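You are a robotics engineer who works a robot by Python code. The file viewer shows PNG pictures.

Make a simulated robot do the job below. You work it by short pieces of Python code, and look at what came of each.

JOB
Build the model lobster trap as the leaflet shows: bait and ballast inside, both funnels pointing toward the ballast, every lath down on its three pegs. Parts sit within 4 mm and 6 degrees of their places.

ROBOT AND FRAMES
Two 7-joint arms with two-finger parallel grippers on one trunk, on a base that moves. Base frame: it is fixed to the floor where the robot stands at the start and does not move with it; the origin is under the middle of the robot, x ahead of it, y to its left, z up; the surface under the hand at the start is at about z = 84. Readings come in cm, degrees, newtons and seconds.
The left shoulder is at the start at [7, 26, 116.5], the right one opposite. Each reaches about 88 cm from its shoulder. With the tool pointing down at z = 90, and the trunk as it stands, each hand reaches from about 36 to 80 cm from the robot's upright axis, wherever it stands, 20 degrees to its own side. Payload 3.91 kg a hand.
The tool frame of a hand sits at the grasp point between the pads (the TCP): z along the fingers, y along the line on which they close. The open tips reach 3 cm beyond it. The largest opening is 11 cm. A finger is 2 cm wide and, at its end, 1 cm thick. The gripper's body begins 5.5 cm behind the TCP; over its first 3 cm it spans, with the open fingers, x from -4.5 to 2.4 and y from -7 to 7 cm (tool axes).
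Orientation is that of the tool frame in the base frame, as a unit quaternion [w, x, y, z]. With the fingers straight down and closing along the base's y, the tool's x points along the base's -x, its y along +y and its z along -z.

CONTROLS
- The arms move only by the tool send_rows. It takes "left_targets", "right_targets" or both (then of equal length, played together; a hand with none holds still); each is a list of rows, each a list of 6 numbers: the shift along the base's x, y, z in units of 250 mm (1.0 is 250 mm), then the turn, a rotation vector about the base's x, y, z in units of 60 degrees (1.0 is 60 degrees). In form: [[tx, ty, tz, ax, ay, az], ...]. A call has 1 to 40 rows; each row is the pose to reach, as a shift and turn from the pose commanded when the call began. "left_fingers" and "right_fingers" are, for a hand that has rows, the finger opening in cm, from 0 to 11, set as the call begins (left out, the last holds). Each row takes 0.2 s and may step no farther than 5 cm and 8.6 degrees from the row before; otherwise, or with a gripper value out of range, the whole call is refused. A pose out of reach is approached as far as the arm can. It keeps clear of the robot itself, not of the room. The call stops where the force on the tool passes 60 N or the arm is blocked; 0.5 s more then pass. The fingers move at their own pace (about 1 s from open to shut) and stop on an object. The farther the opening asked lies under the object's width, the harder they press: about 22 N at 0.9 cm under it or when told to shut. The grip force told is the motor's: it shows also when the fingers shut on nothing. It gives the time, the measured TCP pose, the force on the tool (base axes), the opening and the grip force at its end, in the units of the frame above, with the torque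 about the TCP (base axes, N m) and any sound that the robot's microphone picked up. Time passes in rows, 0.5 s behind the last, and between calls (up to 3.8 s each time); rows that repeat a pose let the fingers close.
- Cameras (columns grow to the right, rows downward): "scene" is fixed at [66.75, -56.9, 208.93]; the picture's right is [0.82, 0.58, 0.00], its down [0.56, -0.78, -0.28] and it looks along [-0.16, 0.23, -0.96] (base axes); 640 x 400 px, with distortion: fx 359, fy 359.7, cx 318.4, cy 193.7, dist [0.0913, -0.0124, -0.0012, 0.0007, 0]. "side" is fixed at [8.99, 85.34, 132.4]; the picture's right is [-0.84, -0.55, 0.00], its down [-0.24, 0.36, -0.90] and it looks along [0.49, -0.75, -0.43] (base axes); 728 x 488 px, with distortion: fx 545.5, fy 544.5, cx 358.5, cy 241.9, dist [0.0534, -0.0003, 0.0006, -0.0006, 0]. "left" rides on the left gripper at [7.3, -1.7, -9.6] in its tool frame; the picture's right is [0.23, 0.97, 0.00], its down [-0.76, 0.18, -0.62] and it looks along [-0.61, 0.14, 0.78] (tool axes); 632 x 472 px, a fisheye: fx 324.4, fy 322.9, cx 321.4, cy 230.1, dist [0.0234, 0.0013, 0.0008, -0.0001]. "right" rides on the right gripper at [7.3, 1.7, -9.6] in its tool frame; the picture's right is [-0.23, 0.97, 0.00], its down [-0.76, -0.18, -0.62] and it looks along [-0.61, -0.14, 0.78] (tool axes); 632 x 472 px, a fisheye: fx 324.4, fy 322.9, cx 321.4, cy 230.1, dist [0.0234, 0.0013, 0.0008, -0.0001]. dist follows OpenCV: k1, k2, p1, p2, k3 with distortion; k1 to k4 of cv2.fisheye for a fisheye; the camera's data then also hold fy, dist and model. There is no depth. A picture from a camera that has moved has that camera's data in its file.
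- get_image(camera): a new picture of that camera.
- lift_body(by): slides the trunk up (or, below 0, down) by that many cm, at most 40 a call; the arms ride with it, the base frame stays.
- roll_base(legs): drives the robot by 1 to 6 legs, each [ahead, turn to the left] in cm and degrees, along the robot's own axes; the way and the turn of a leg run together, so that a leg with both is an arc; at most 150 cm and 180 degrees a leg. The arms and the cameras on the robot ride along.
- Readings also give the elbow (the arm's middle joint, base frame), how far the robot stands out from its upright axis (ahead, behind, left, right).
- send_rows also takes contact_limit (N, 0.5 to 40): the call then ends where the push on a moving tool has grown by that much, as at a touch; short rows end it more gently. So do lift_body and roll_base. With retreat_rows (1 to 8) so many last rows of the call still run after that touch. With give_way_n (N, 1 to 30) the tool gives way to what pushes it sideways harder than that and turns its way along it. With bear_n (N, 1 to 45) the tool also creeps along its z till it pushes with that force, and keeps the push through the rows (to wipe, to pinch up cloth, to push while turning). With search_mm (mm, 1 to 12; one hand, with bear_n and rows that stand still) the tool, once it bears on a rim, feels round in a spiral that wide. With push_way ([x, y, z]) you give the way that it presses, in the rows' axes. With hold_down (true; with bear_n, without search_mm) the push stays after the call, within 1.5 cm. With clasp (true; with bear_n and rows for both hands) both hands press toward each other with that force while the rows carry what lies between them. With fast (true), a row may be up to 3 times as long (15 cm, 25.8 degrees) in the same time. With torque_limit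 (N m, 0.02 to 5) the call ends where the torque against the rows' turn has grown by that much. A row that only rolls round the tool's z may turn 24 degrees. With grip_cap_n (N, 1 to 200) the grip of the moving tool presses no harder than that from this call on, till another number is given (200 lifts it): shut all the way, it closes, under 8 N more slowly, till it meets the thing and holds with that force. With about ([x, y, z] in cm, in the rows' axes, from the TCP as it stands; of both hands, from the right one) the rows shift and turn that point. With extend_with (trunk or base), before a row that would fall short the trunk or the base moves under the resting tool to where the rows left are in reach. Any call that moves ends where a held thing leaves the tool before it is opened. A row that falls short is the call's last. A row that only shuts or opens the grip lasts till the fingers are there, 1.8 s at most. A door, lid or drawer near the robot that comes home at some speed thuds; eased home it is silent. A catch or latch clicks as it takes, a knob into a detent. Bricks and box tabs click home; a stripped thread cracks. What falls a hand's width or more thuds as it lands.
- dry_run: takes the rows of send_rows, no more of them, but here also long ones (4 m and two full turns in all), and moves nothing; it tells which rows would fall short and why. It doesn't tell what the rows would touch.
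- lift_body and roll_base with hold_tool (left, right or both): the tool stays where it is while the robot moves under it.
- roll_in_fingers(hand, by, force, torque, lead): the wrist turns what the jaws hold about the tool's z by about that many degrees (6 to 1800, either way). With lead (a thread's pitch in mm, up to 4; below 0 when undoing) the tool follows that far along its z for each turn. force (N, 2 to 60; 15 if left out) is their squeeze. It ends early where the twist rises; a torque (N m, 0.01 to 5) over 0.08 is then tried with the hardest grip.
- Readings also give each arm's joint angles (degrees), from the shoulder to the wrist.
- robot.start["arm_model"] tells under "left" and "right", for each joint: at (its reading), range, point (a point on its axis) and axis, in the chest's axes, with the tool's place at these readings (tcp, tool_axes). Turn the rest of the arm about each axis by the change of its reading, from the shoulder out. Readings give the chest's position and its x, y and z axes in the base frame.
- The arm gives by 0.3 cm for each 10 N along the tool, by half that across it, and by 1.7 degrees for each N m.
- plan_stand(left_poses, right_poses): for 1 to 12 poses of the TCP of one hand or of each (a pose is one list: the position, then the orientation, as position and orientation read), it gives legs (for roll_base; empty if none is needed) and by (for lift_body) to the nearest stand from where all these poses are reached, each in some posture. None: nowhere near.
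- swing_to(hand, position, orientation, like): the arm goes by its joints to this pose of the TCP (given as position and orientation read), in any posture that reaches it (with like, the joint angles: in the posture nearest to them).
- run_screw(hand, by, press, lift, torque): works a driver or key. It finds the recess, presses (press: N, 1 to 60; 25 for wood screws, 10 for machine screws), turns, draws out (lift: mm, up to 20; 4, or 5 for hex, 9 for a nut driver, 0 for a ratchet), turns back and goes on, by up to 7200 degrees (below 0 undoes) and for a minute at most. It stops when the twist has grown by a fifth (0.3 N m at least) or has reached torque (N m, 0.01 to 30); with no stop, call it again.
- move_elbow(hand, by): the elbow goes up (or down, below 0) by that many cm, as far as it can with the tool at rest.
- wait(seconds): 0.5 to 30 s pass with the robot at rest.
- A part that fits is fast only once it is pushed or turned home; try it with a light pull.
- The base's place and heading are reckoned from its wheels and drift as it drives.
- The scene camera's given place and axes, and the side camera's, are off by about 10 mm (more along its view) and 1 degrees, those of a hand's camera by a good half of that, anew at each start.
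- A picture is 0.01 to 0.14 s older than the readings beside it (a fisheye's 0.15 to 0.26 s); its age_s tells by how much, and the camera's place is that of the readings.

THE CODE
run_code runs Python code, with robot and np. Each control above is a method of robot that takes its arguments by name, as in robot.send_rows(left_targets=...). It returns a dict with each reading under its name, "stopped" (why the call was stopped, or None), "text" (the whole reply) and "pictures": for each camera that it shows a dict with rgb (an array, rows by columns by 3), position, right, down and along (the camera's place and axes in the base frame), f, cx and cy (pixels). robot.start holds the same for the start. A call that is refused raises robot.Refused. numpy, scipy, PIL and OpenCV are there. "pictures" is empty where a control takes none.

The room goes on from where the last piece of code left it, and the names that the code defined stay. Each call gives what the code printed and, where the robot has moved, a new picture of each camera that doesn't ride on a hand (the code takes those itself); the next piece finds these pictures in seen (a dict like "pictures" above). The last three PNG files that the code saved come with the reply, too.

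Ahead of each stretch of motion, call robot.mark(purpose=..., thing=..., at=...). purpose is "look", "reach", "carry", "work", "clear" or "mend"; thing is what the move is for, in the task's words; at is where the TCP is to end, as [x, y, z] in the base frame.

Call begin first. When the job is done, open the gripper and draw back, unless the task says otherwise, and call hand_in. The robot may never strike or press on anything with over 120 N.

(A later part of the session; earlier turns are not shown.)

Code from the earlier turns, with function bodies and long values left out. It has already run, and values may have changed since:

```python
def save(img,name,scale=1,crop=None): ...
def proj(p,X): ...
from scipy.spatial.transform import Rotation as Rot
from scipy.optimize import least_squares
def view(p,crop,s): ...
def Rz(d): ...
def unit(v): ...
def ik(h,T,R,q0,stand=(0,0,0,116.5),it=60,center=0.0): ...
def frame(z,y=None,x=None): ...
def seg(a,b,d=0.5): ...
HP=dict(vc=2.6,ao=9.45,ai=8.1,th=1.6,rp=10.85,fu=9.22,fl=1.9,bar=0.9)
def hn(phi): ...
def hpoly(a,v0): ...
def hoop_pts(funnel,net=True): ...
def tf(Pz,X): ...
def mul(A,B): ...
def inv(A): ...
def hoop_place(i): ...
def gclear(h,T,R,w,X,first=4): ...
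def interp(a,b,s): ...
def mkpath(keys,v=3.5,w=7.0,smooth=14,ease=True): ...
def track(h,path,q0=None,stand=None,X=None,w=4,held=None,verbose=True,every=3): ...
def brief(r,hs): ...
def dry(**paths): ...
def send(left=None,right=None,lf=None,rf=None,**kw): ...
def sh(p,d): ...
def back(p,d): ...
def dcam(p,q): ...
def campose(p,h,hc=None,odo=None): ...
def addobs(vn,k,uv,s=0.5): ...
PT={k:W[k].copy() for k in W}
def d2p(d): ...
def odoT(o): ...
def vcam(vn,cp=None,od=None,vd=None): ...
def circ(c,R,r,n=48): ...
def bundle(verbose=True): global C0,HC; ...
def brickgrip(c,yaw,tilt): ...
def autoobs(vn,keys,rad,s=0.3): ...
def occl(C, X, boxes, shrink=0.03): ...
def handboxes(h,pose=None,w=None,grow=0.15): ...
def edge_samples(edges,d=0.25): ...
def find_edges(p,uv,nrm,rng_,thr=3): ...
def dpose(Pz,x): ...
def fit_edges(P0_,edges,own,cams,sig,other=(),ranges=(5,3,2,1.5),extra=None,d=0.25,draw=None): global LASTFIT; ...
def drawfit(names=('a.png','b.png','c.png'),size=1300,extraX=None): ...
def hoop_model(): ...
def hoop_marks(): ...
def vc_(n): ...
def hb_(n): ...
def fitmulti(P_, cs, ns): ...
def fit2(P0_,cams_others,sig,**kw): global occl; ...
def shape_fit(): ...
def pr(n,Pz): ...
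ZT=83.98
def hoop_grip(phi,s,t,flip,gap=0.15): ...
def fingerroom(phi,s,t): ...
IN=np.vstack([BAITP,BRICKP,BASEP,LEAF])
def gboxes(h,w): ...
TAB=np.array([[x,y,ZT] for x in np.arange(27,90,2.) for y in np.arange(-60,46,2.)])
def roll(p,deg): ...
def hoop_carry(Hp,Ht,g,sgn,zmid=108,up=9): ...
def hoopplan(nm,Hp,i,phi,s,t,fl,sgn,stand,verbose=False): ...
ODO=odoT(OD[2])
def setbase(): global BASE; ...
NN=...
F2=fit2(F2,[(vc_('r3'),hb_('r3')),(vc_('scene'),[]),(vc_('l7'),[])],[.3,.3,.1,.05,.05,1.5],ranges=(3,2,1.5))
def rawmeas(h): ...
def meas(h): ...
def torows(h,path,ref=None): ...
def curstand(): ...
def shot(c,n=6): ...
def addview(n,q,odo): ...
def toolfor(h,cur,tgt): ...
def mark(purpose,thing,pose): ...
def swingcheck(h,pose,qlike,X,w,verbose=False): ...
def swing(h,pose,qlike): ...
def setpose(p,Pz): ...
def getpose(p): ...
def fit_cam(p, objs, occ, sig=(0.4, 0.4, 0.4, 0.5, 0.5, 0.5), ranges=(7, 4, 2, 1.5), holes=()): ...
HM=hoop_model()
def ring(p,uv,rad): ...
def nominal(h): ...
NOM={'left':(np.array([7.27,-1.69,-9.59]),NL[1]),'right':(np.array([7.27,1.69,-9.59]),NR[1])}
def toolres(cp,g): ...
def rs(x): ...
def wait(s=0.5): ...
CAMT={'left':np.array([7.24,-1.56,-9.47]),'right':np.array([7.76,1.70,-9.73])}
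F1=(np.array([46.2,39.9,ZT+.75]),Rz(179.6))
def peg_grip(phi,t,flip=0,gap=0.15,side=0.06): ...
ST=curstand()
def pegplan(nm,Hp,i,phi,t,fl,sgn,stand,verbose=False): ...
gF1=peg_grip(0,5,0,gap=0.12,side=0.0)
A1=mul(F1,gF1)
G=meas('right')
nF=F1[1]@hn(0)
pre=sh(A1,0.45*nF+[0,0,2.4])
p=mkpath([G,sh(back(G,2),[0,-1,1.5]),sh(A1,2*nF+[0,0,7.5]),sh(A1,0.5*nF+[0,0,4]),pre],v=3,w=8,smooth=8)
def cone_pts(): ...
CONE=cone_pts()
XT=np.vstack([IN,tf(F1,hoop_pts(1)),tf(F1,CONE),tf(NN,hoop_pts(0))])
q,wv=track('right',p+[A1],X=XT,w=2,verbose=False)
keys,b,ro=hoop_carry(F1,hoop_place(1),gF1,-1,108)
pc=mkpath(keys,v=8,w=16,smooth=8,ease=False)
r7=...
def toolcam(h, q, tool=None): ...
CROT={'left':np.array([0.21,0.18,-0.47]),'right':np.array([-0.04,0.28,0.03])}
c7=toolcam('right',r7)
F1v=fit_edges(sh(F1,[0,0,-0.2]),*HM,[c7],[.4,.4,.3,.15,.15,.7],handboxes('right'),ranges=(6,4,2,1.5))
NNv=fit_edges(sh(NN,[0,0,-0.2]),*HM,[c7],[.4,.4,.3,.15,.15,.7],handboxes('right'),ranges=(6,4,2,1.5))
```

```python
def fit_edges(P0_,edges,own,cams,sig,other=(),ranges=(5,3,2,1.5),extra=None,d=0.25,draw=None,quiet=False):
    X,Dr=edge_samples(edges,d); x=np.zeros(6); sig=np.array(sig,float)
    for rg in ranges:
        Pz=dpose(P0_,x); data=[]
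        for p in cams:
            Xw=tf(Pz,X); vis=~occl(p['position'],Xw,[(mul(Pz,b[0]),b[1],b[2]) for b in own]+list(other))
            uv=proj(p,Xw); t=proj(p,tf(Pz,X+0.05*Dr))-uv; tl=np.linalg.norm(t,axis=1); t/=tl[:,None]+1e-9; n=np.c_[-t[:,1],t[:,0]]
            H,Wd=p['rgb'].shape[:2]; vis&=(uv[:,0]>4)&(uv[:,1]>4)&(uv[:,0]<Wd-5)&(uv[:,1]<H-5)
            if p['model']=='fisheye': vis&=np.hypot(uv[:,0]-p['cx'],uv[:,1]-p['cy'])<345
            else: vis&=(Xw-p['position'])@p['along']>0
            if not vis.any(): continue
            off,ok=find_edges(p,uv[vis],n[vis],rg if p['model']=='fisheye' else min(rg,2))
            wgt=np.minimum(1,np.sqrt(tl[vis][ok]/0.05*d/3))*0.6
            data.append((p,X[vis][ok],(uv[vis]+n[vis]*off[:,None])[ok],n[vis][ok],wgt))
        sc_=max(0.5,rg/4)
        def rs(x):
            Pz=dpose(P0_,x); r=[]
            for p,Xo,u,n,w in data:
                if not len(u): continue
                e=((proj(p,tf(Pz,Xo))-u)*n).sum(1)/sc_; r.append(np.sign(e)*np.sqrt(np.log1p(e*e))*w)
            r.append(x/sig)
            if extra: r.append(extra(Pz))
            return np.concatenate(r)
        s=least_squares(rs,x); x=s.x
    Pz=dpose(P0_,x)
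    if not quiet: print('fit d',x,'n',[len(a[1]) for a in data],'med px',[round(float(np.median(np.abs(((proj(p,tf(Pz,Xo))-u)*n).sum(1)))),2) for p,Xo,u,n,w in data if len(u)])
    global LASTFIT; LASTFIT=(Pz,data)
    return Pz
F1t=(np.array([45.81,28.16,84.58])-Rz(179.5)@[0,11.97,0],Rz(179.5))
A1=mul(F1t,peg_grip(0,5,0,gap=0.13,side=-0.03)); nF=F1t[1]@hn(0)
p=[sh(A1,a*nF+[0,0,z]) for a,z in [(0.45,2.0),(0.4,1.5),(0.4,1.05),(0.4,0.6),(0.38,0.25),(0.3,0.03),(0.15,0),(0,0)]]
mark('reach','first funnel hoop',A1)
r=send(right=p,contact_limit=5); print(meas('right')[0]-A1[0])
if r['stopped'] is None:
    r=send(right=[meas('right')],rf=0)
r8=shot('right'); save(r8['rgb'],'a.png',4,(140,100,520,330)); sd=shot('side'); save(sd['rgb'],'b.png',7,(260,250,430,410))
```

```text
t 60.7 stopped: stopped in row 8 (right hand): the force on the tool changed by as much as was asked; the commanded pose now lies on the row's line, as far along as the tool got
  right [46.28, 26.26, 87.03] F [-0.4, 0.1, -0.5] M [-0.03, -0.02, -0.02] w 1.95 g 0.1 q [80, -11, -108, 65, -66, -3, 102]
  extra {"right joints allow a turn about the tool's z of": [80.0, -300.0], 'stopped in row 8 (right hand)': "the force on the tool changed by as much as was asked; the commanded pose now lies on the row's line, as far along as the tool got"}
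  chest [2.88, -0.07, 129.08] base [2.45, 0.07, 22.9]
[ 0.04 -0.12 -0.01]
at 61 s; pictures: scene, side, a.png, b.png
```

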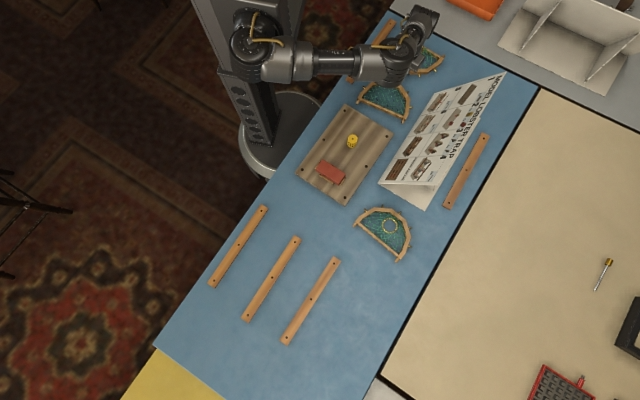

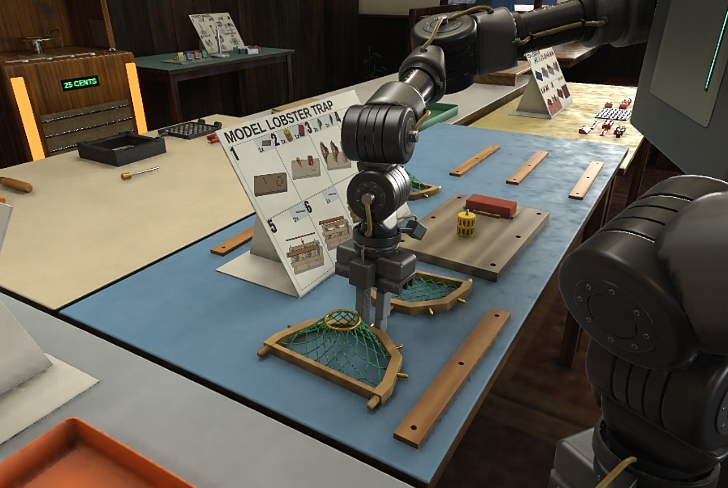

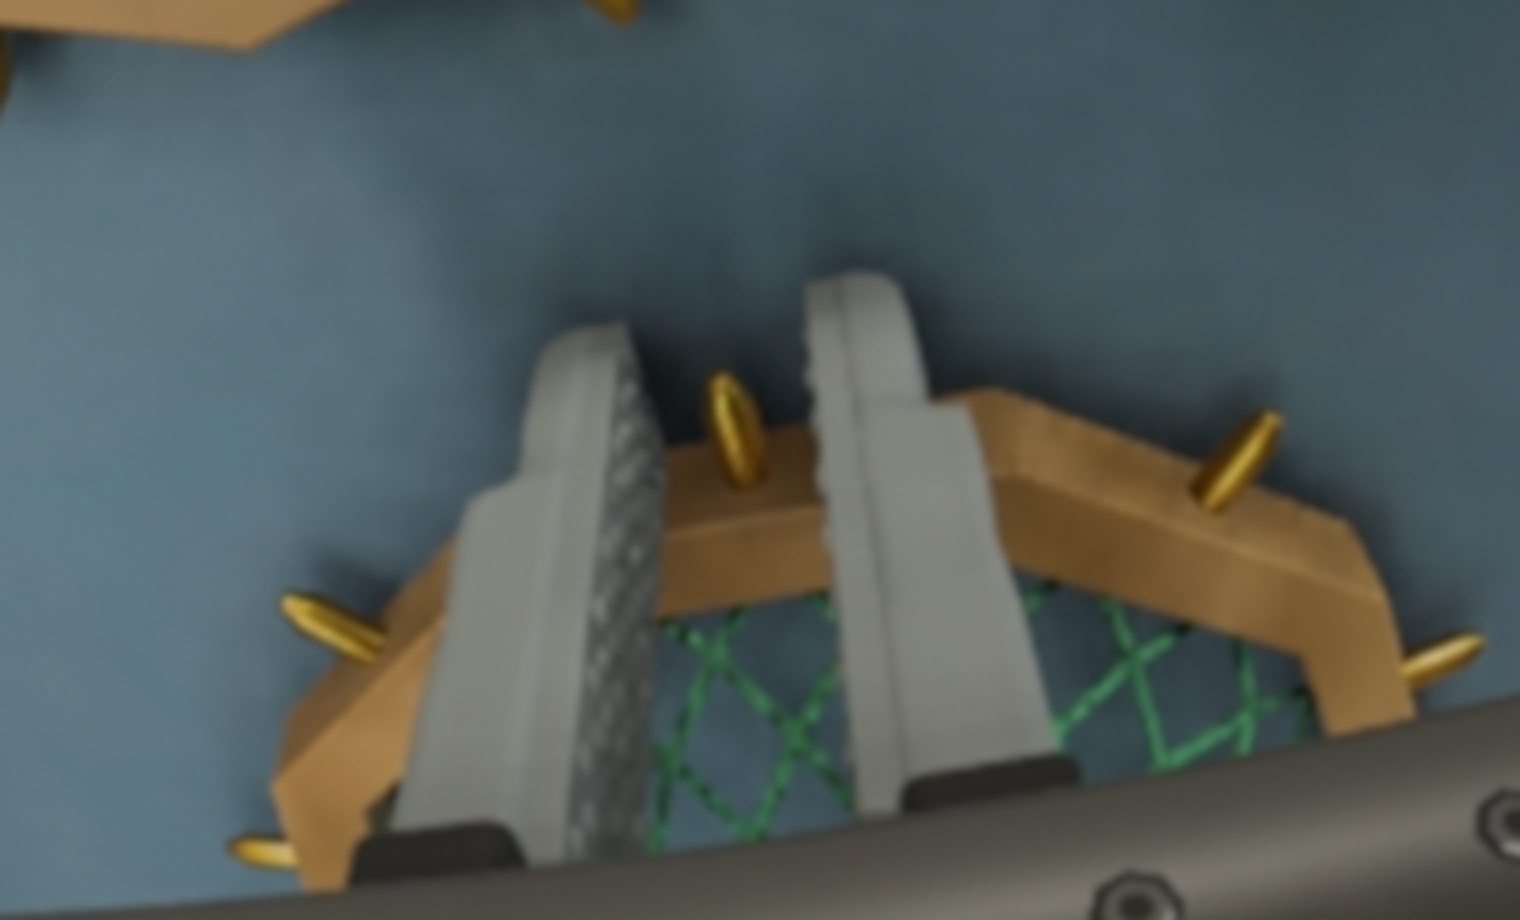

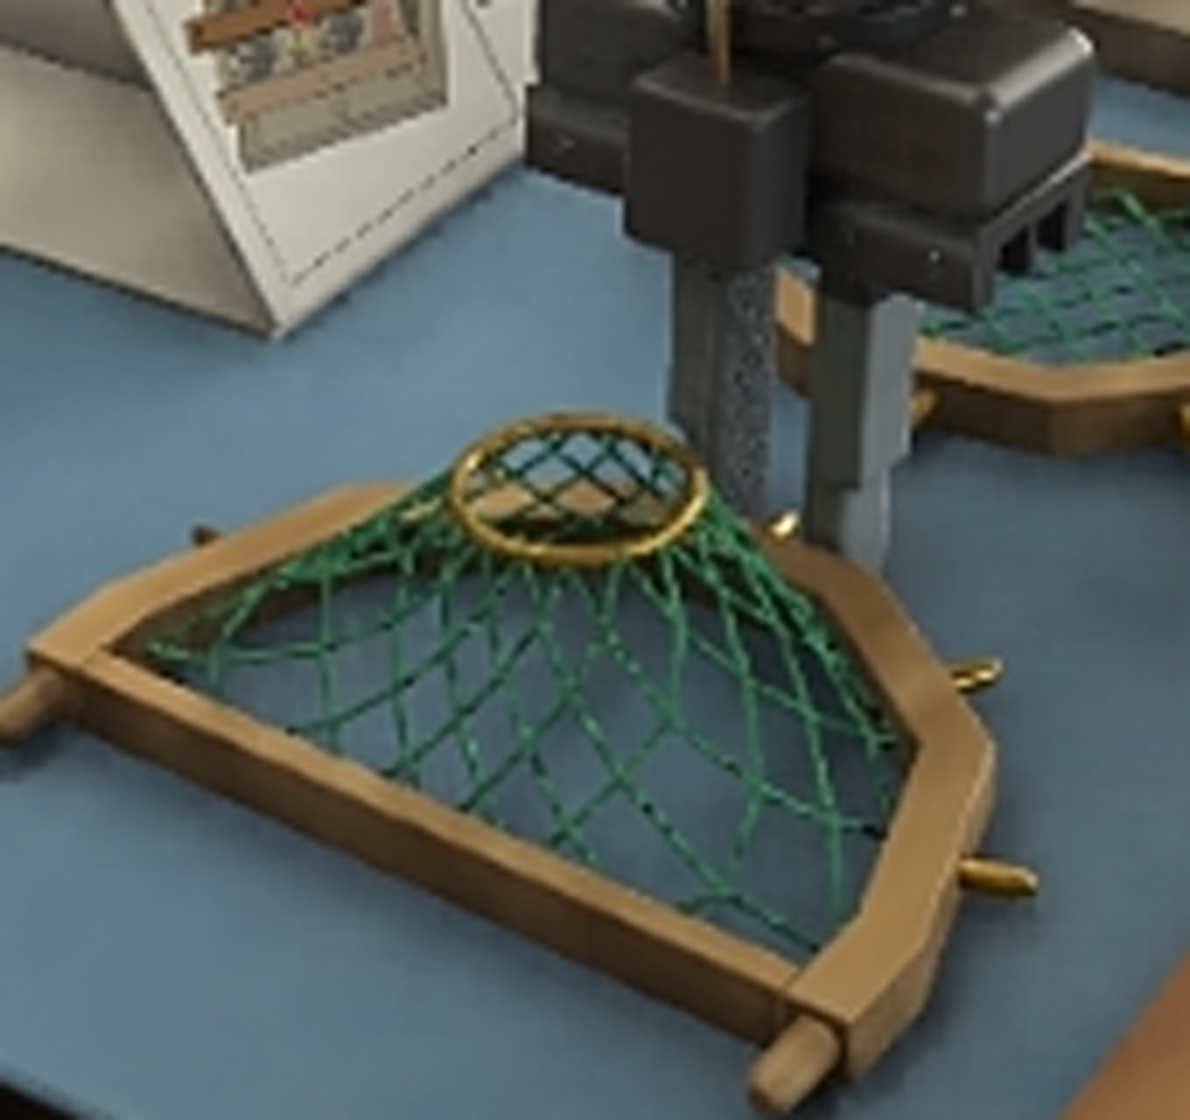

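```python
G=meas('right'); G2=sh(G,-0.13*nF+[0,0,0.07])
r=send(right=[G2])
r=send(right=[meas('right')],rf=0)
GF=meas('right'); r8=shot('right')
mark('carry','first funnel hoop',mul(hoop_place(1),gF1))
r=send(right=[sh(GF,[0,0,z]) for z in (0.3,0.9,1.7,2.5,3.0)]); wait(0.6)
r9=shot('right'); sd=shot('side'); G=meas('right')
H0=(np.array([46.2,39.9,84.73]),Rz(179.6))
Hh=fit_edges(sh(H0,[0,0,3]),*HM,[sd],[.2,.2,.5,4,3,1],handboxes('right'),ranges=(2,2,2,2,1.5)); pr('H',Hh)
drawfit(names=('b.png',),size=1000)
save(np.vstack([view(r8,(140,100,520,330),3),view(r9,(140,100,520,330),3)]),'a.png')
```

```text
t 61.1 stopped: None
  right [46.3, 26.3, 87.25] F [0.2, 0.1, -0.2] M [0.02, -0.03, 0.03] w 1.96 g 0.0 q [80, -12, -109, 65, -66, -3, 102]
  extra {"right joints allow a turn about the tool's z of": [80.0, -300.0]}
  chest [2.88, -0.07, 129.08] base [2.45, 0.07, 22.9]
t 61.6 stopped: None
  right [46.31, 26.33, 87.24] F [0.2, 0.2, -0.5] M [-0.02, -0.06, 0.02] w 0.49 g 22.4 q [80, -12, -109, 65, -66, -3, 102]
  extra {'left_mean force': [0.16, -0.1, -0.19], 'right_mean force': [-0.07, -0.34, 0.3], "right joints allow a turn about the tool's z of": [80.0, -300.0]}
  chest [2.89, -0.07, 129.08] base [2.45, 0.07, 22.9]
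t 63.0 stopped: None
  right [46.27, 26.54, 89.96] F [-0.3, 0.0, -1.3] M [-0.05, -0.01, -0.03] w 0.49 g 22.3 q [82, -11, -106, 68, -69, -3, 104]
  extra {"right joints allow a turn about the tool's z of": [70.0, -300.0]}
  chest [2.9, -0.07, 129.08] base [2.45, 0.07, 22.9]
fit d [ 0.03 -0.1  -0.15  0.18  0.1  -0.02] n [558] med px [0.12]
H [46.18 40.   87.58] [  0.18   0.1  179.58]
at 64 s; pictures: scene, side, b.png, a.png
```

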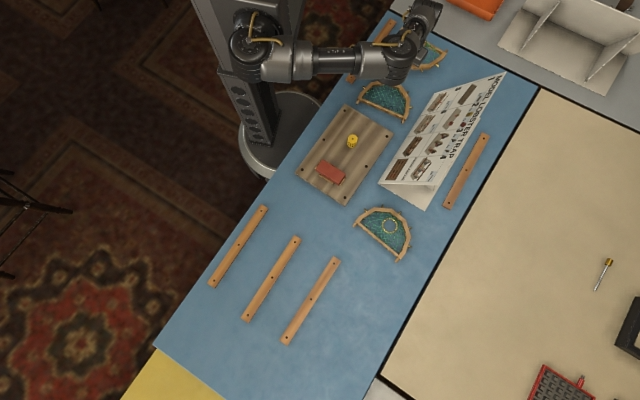

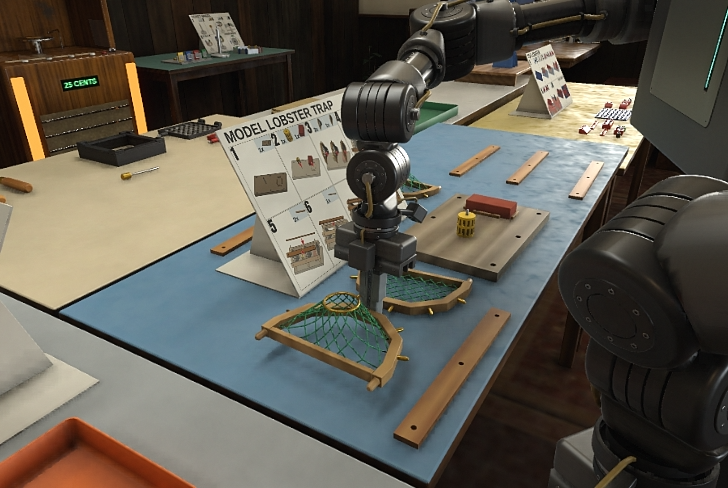

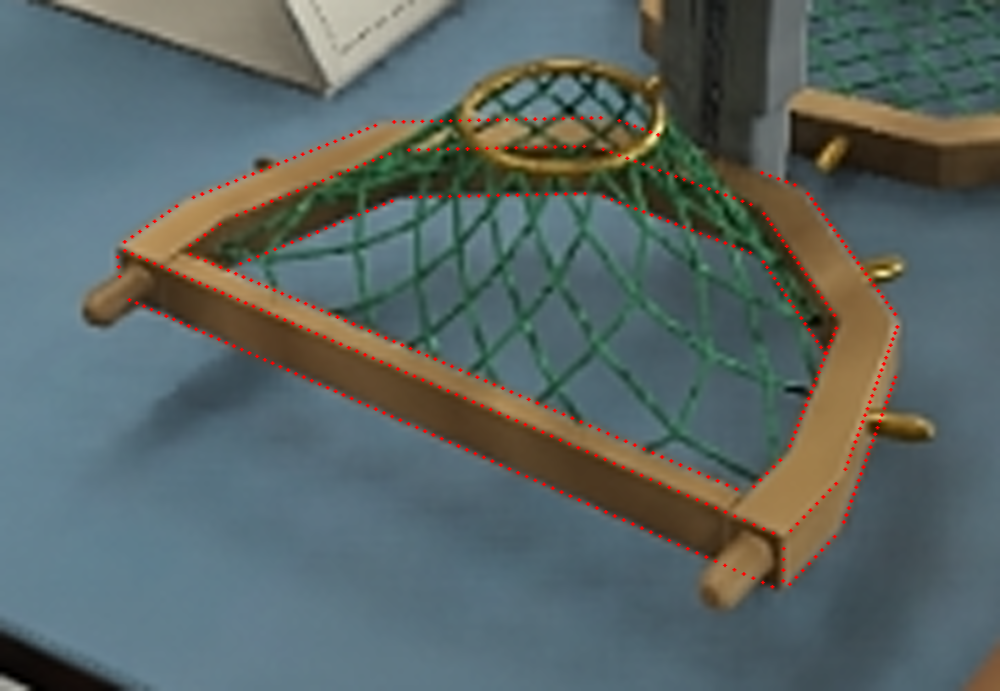

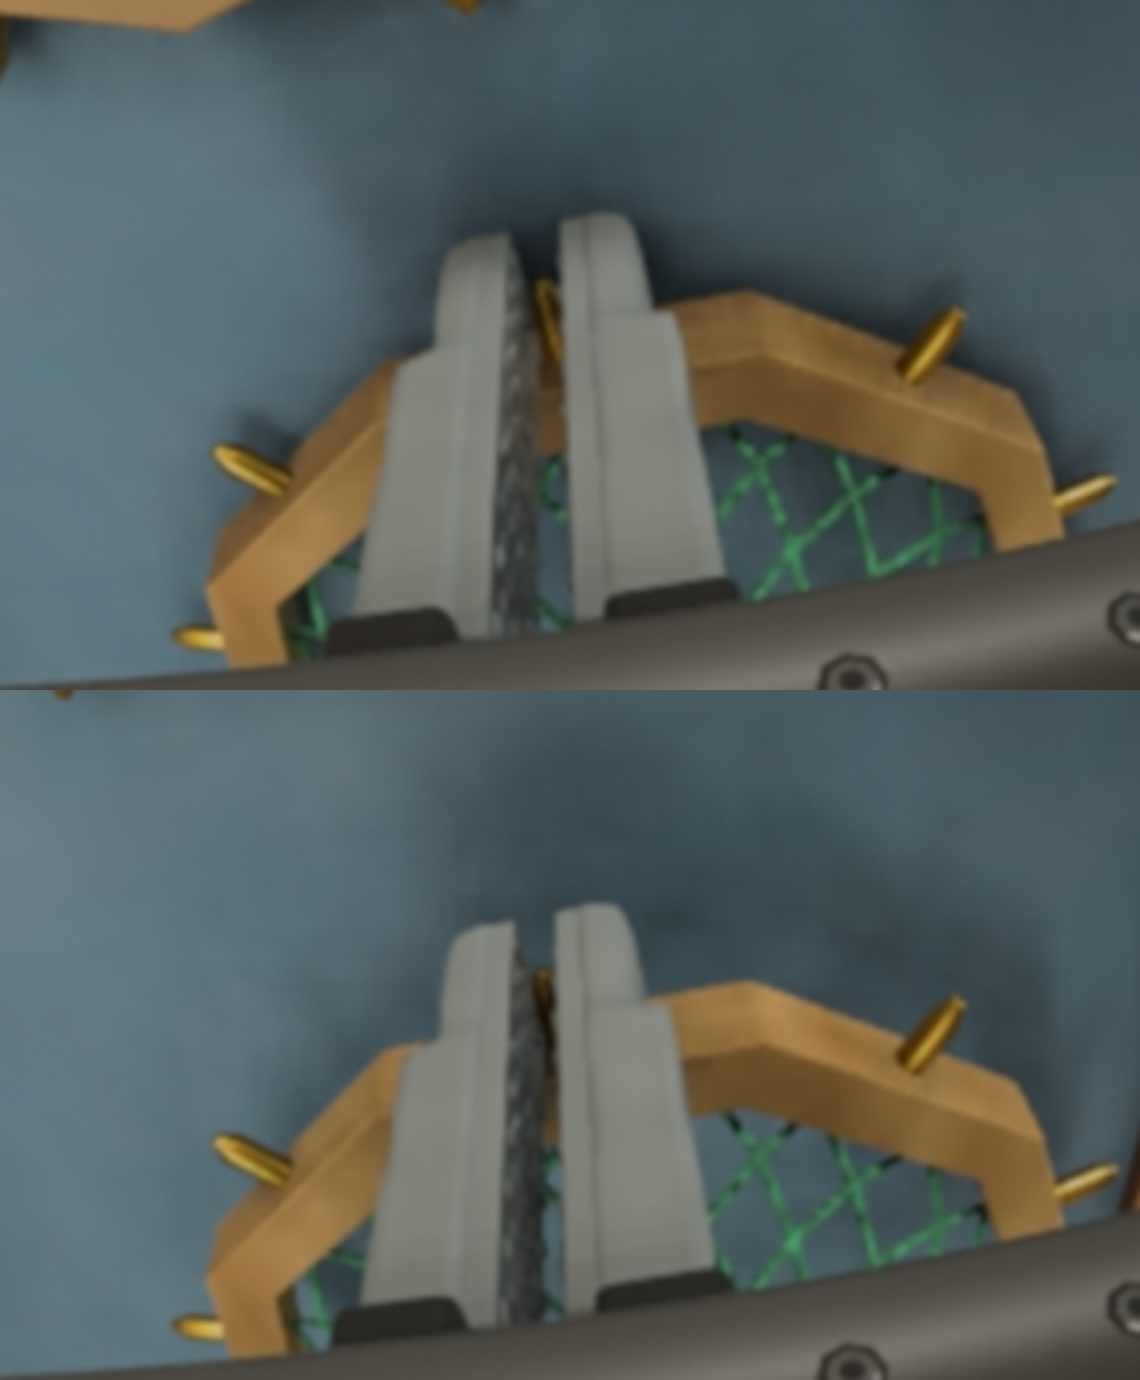

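```python
G=meas('right'); gH=mul(inv(Hh),G); pr('g',gH); pr('g nominal',peg_grip(0,5,0))
keys,b,ro=hoop_carry(sh(Hh,[0,0,-2.9]),hoop_place(1),gH,-1,107,up=8)
keys=[G]+keys[2:]; keys[-1]=sh(b,[0,0,2.9])
p=mkpath(keys,v=3.5,w=7.5,smooth=8); print(len(p),ro)
Xp=np.vstack([IN,tf(NN,hoop_pts(0)),TAB]); held=tf(inv(gH),hoop_pts(1))
q,wv=track('right',p,X=Xp,w=1,held=held,every=4); print(wv)
if dry(right=p+[b]):
    r=send(right=p); wait()
    r10=shot('right'); sd=shot('side'); sc=shot('scene'); G=meas('right')
    Hc=fit_edges(mul(G,inv(gH)),*HM,[sd,sc],[.3,.3,.15,.7,.7,.7],handboxes('right'),ranges=(2,2,2,1.5)); pr('H',Hc); pr('pred',mul(G,inv(gH))); pr('target',hoop_place(1))
    drawfit(names=('a.png','b.png'),size=1000,extraX=np.vstack([tf(Hc,hoop_marks()),[PT['nL'],PT['fL']]]))
    save(r10['rgb'],'c.png',2)
```

```text
g [ 0.24 12.91  2.34] [179.61   4.8   90.02]
g nominal [ 0.   13.29  2.48] [180.   5.  90.]
31 -181.35976630017848
   0 [45.8 27.1 91.7] [  84  -11 -105   70  -70   -1  105] e0.0 m12 arm20.4 grip11.8 chest26.1 held4.5 [ 49.   3. 125.]
   4 [46.  23.7 99.2] [  94    2 -104   95  -63   -4   96] e0.0 m21 arm24.1 grip17.4 chest26.8 held11.2 [ 54.  -4. 131.]
   8 [ 46.1  19.4 103. ] [  95   15 -101  113  -56  -12   71] e0.0 m28 arm22.9 grip19.3 chest25.6 held13.4 [ 57. -13. 132.]
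  12 [ 46.3  15.1 105.8] [ 91  29 -96 125 -50 -19  39] e0.0 m19 arm21.3 grip18.9 chest22.7 held13.1 [ 58. -22. 129.]
  16 [ 46.4  10.9 107.4] [ 81  44 -88 134 -42 -23  -1] e0.0 m10 arm23.3 grip18.7 chest20.0 held10.5 [ 56. -31. 125.]
  20 [ 46.6   6.6 108. ] [ 66  57 -79 137 -28 -19 -45] e0.0 m7 arm20.6 grip16.0 chest18.8 held6.6 [ 51. -40. 120.]
  24 [ 46.8   2.3 107.6] [ 48  67 -74 136 -11  -6 -89] e0.0 m8 arm17.6 grip13.9 chest18.8 held4.5 [ 46. -46. 118.]
  28 [ 46.9  -1.9 105.1] [  33   71  -73  129    6   12 -128] e0.0 m15 arm13.2 grip9.8 chest18.9 held4.5 [ 42. -50. 117.]
  30 [ 46.9  -2.  101.7] [  29   69  -73  125    7   15 -132] e0.0 m19 arm9.7 grip6.4 chest19.8 held1.4 [ 41. -49. 115.]
[ 0.   6.8  9.7  6.4 18.5  1.4]
DRY right hand would fall short: row 29 (row 29: joint 4 at its end (1 is at the shoulder); short by 1.4 cm and 320.0 degrees; another posture of the arm reaches the last pose; with extend_with the robot looks for a place from which the rows are in reach)
at 64 s; pictures: scene, side
```

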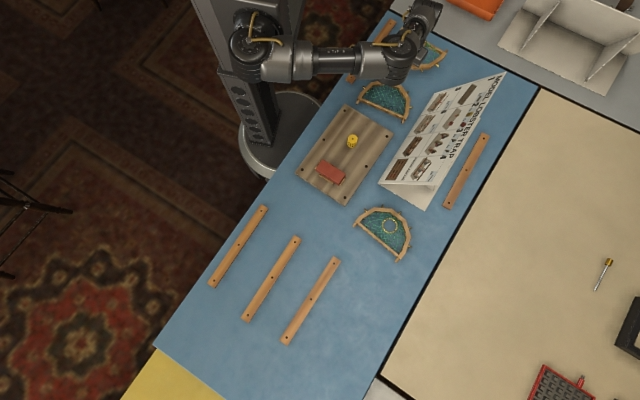

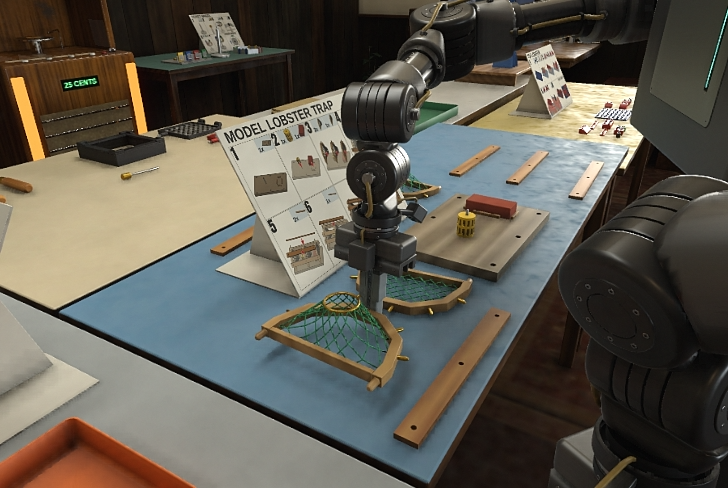

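```python
def torows(h,path,ref=None):
    T0,R0=ref or meas(h); Ro=ODO[1]; rows=[]; prev=np.zeros(3)
    for T,R in path:
        v=np.degrees(Rot.from_matrix(R@R0.T).as_rotvec()); n=np.linalg.norm(v)
        if n>90:
            v2=v*(1-360/n)
            if np.linalg.norm(v2-prev)<np.linalg.norm(v-prev): v=v2
        prev=v; rows.append(list(map(float,np.r_[Ro.T@(T-T0)/25,Ro.T@v/60])))
    return rows
def maxstep(h,p):
    r=np.vstack([np.zeros(6),torows(h,p)]); d=np.diff(r,axis=0); return np.linalg.norm(d[:,:3],axis=1).max()*25,np.linalg.norm(d[:,3:],axis=1).max()*60
p=mkpath(keys,v=3.5,w=7.0,smooth=8); print(len(p),maxstep('right',p))
if dry(right=p+[b]):
    r=send(right=p); wait()
    r10=shot('right'); sd=shot('side'); sc=shot('scene'); G=meas('right')
    Hc=fit_edges(mul(G,inv(gH)),*HM,[sd,sc],[.3,.3,.15,.7,.7,.7],handboxes('right'),ranges=(2,2,2,1.5)); pr('H',Hc); pr('pred',mul(G,inv(gH))); pr('target',hoop_place(1))
    drawfit(names=('a.png','b.png'),size=1000,extraX=np.vstack([tf(Hc,hoop_marks()),[PT['nL'],PT['fL']]]))
    save(r10['rgb'],'c.png',2)
```

```text
32 (np.float64(3.4766205725897072), np.float64(8.77016466519383))
DRY every row is in reach
t 70.5 stopped: None
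  right [47.09, -2.85, 101.68] F [-0.9, -0.4, -1.3] M [0.02, 0.02, 0.01] w 0.49 g 22.0 q [44, 70, -93, 125, 15, 15, -131]
  extra {"right joints allow a turn about the tool's z of": [300.0, -40.0]}
  chest [2.96, -0.18, 129.23] base [2.45, 0.07, 22.9]
fit d [0.21 0.17 0.22 0.74 1.02 0.34] n [466, 393] med px [0.41, 0.32]
H [46.96 -0.27 88.91] [90.38 -0.39  2.44]
pred [46.74 -0.06 88.74] [89.64 -0.05  1.42]
target [46.62  0.34 85.86] [90.    0.    1.15]
at 71 s; pictures: scene, side, a.png, b.png, c.png
```

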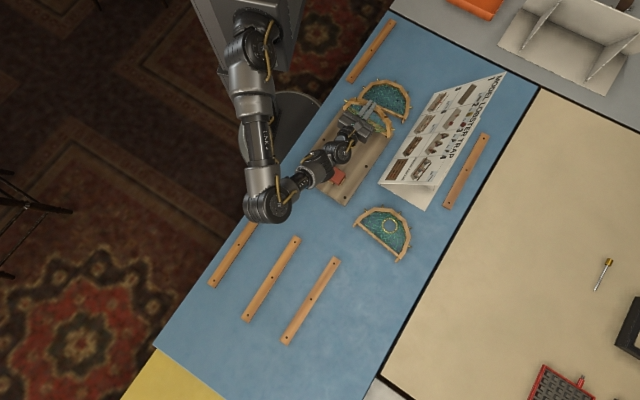

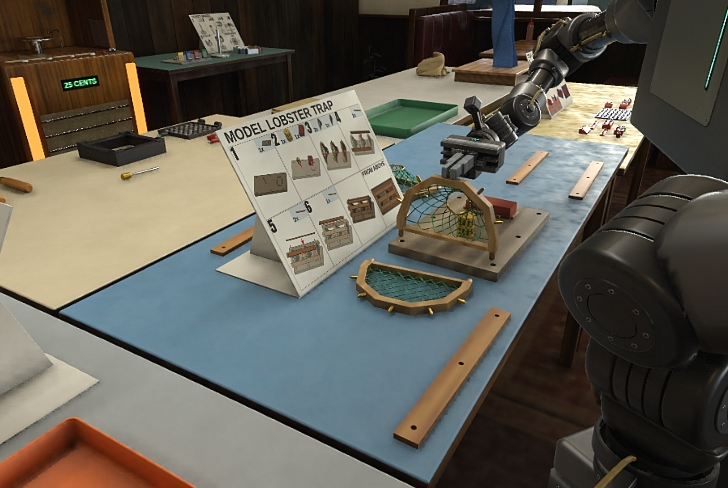

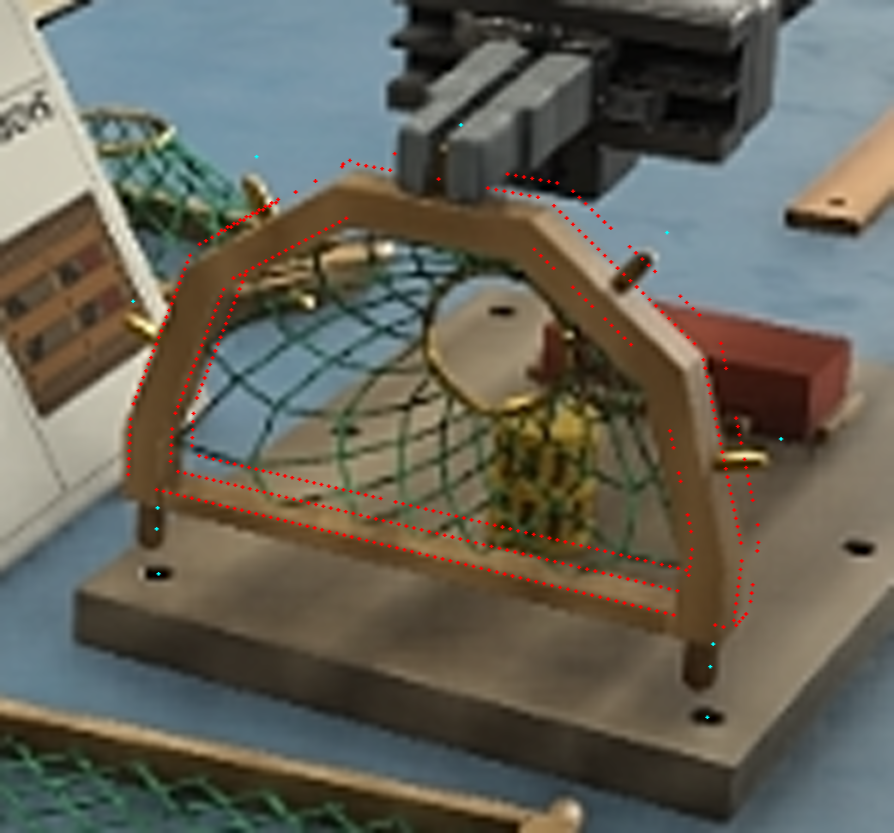

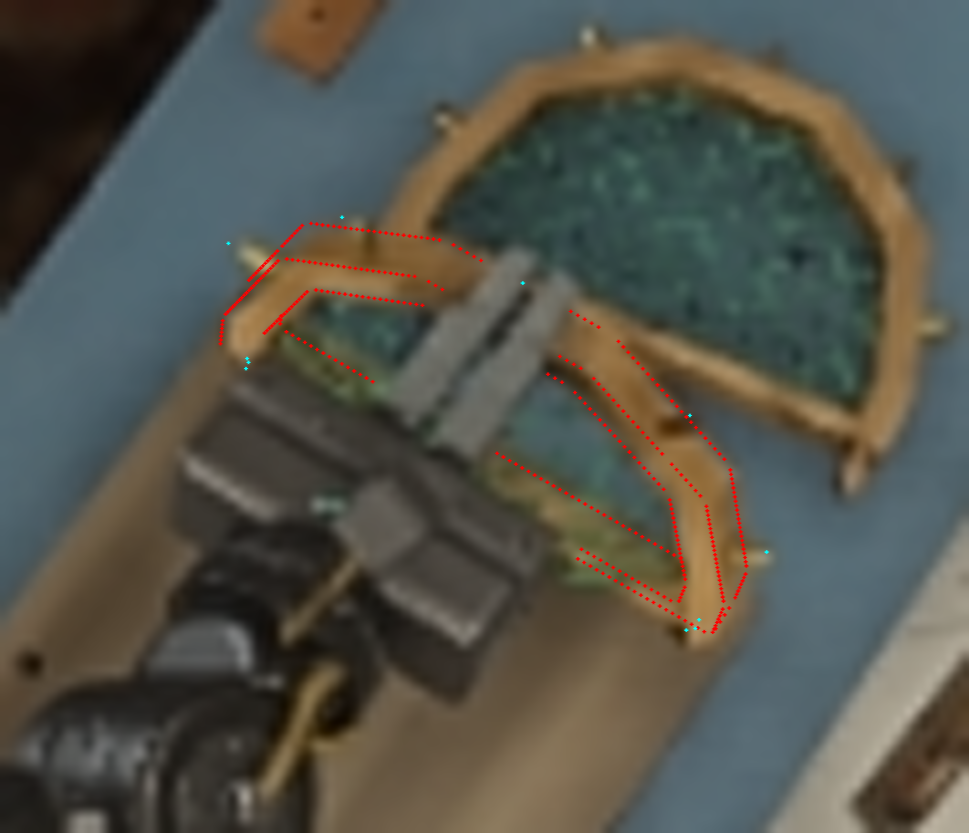

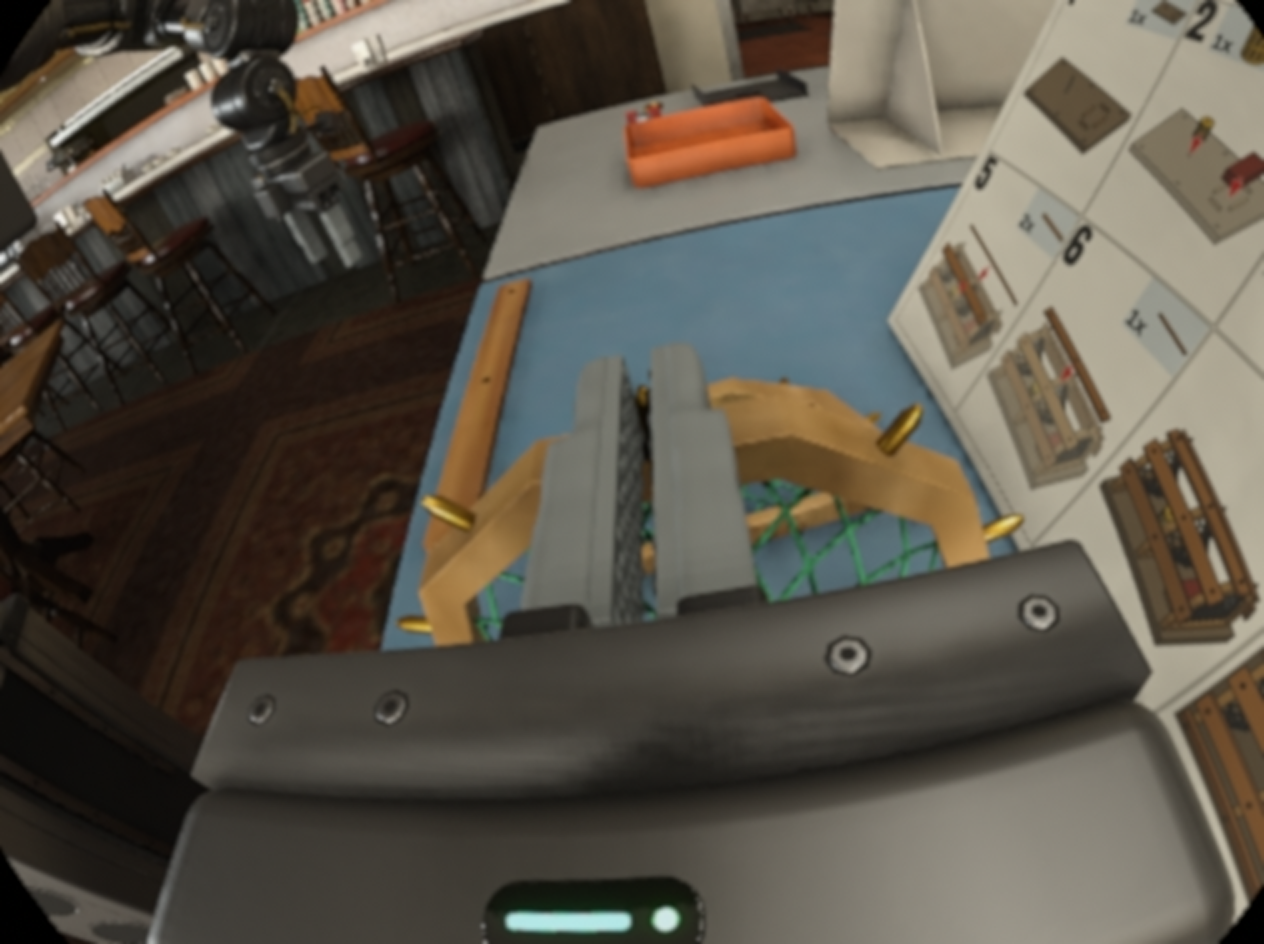

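```python
HHn=inv(peg_grip(0,5,0,gap=0.2,side=0.02))
H0=mul(G,HHn); pr('nominal',H0)
res_=[]
for dx,dy,dz in [(0,0,0),(0,0.3,0),(0.3,0,0),(0,-0.3,0),(0,0.3,-0.2),(.2,.3,.2)]:
    Hc=fit_edges(sh(H0,[dx,dy,dz]),*HM,[sd,sc],[.4,.4,.4,.5,.5,.5],handboxes('right'),ranges=(2,2,2,1.5)); pr('H',Hc)
Hc=fit_edges(H0,*HM,[sd,sc],[.4,.4,.4,.5,.5,.5],handboxes('right'),ranges=(2,2,2,1.5))
drawfit(names=('a.png','b.png'),size=1200,extraX=np.vstack([tf(Hc,hoop_marks()),[PT['nL'],PT['fL']]]))
Hr=fit_edges(H0,*HM,[toolcam('right',r10)],[.3,.3,.3,1,1,1],handboxes('right'),ranges=(5,3,2,1.5)); pr('in hand cam',Hr); drawfit(names=('c.png',),extraX=tf(Hr,hoop_marks()[:5]))
```

```text
nominal [47.01  0.18 88.41] [89.84 -0.1   1.03]
fit d [ 0.13 -0.1   0.21  0.15  0.18 -0.09] n [557, 392] med px [0.25, 0.2]
H [47.14 -0.02 88.31] [89.99 -0.01  1.21]
fit d [ 0.12 -0.1   0.5   0.17  0.18 -0.09] n [557, 392] med px [0.25, 0.21]
H [47.14 -0.02 88.31] [90.01 -0.    1.21]
fit d [-0.17 -0.1   0.2   0.15  0.2  -0.08] n [557, 392] med px [0.25, 0.2]
H [47.15 -0.03 88.31] [89.99 -0.02  1.22]
fit d [ 0.14 -0.1  -0.09  0.13  0.2  -0.08] n [557, 392] med px [0.25, 0.21]
H [47.14 -0.03 88.31] [89.97 -0.02  1.22]
fit d [ 0.12  0.1   0.5   0.17  0.2  -0.09] n [557, 392] med px [0.24, 0.21]
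H [47.14 -0.02 88.31] [90.01 -0.01  1.22]
fit d [-0.08 -0.3   0.5   0.18  0.19 -0.08] n [557, 392] med px [0.26, 0.21]
H [47.14 -0.02 88.31] [90.02 -0.01  1.21]
fit d [ 0.13 -0.1   0.21  0.15  0.18 -0.09] n [557, 392] med px [0.25, 0.2]
fit d [-0.01 -0.09 -0.03  0.72 -0.13  0.02] n [142] med px [0.36]
in hand cam [47.    0.21 88.31] [90.56 -0.12  0.89]
at 71 s; pictures: a.png, b.png, c.png
```

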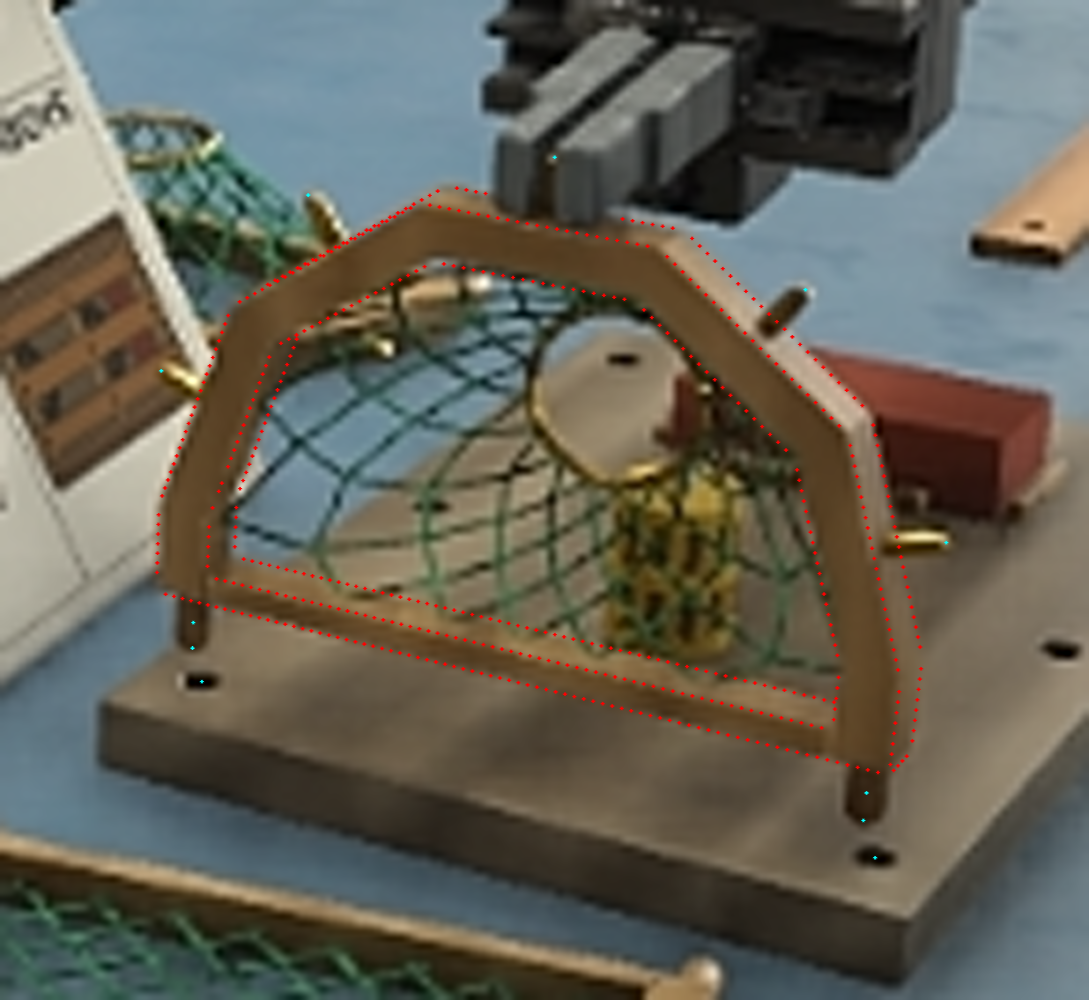

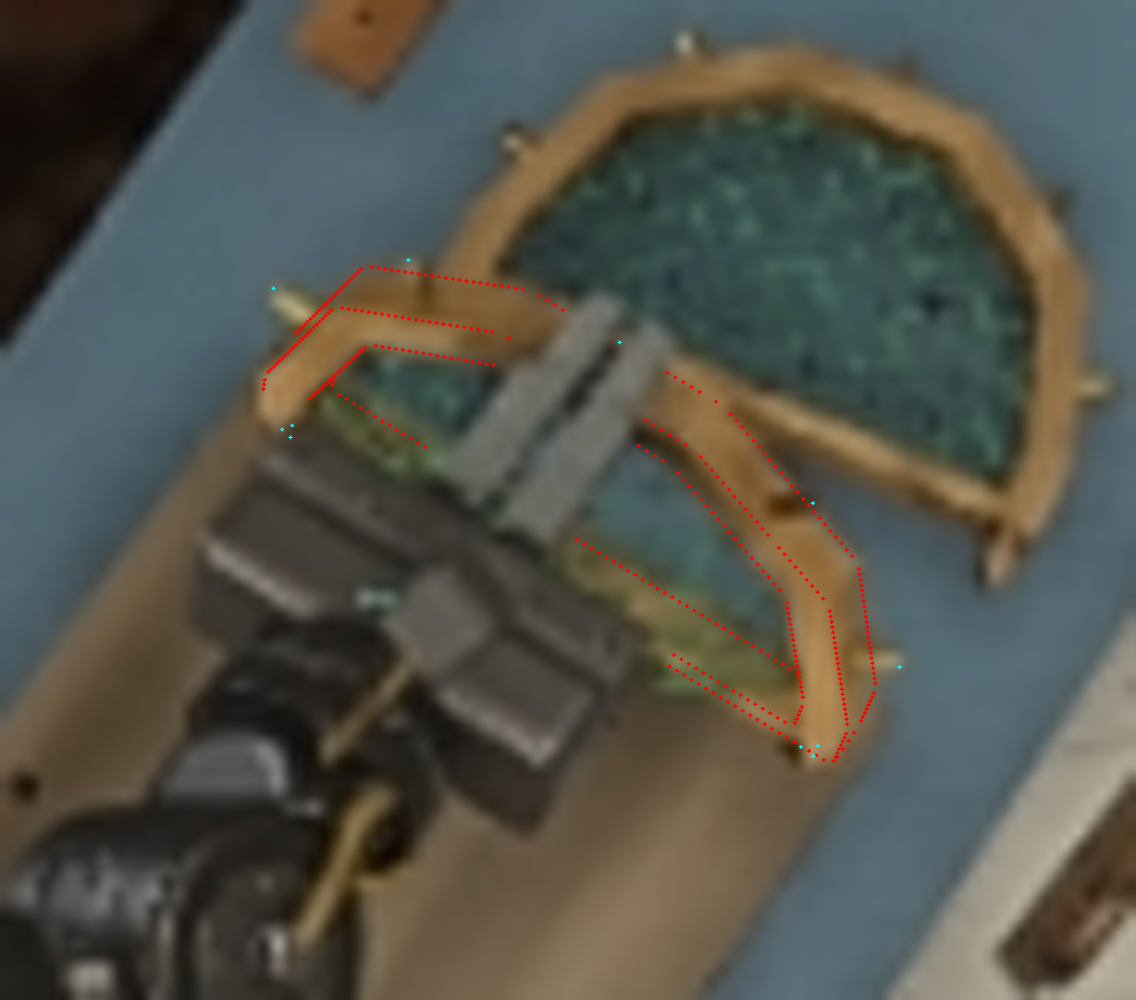

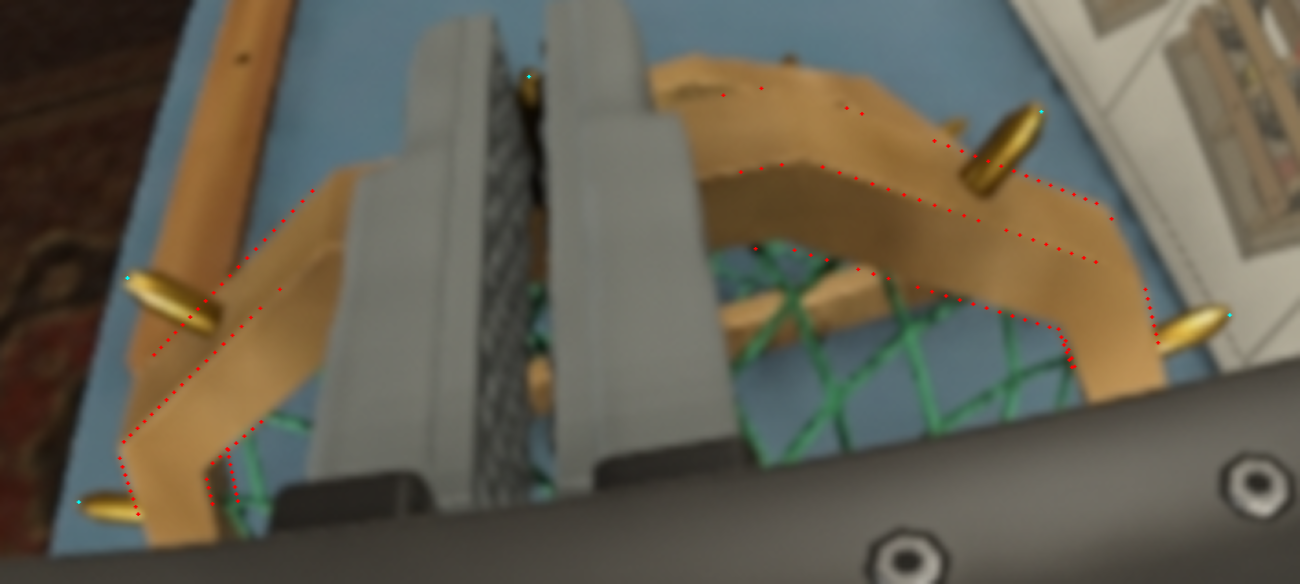

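```python
Gt=toolfor('right',Hc,hoop_place(1)); G=meas('right'); print(Gt[0]-G[0])
p=[interp(G,sh(Gt,[0,0,2.3]),0.6)]+[sh(Gt,[0,0,z]) for z in (2.3,2.1,1.85,1.6,1.35,1.05,0.75,0.45,0.2,0,-0.2)]
r=send(right=p,contact_limit=6); print(meas('right')[0]-Gt[0])
sd=shot('side'); save(sd['rgb'],'a.png',8,(380,140,530,290))
```

```text
[-0.52  0.37 -2.45]
t 73.7 stopped: None
  right [46.55, -2.35, 99.22] F [0.0, 0.1, 2.7] M [0.04, 0.04, -0.01] w 0.49 g 22.1 q [42, 67, -94, 122, 16, 16, -134]
  extra {"right joints allow a turn about the tool's z of": [300.0, -40.0]}
  chest [2.96, -0.17, 129.24] base [2.45, 0.07, 22.9]
[-0.07  0.15  0.01]
at 74 s; pictures: scene, side, a.png
```

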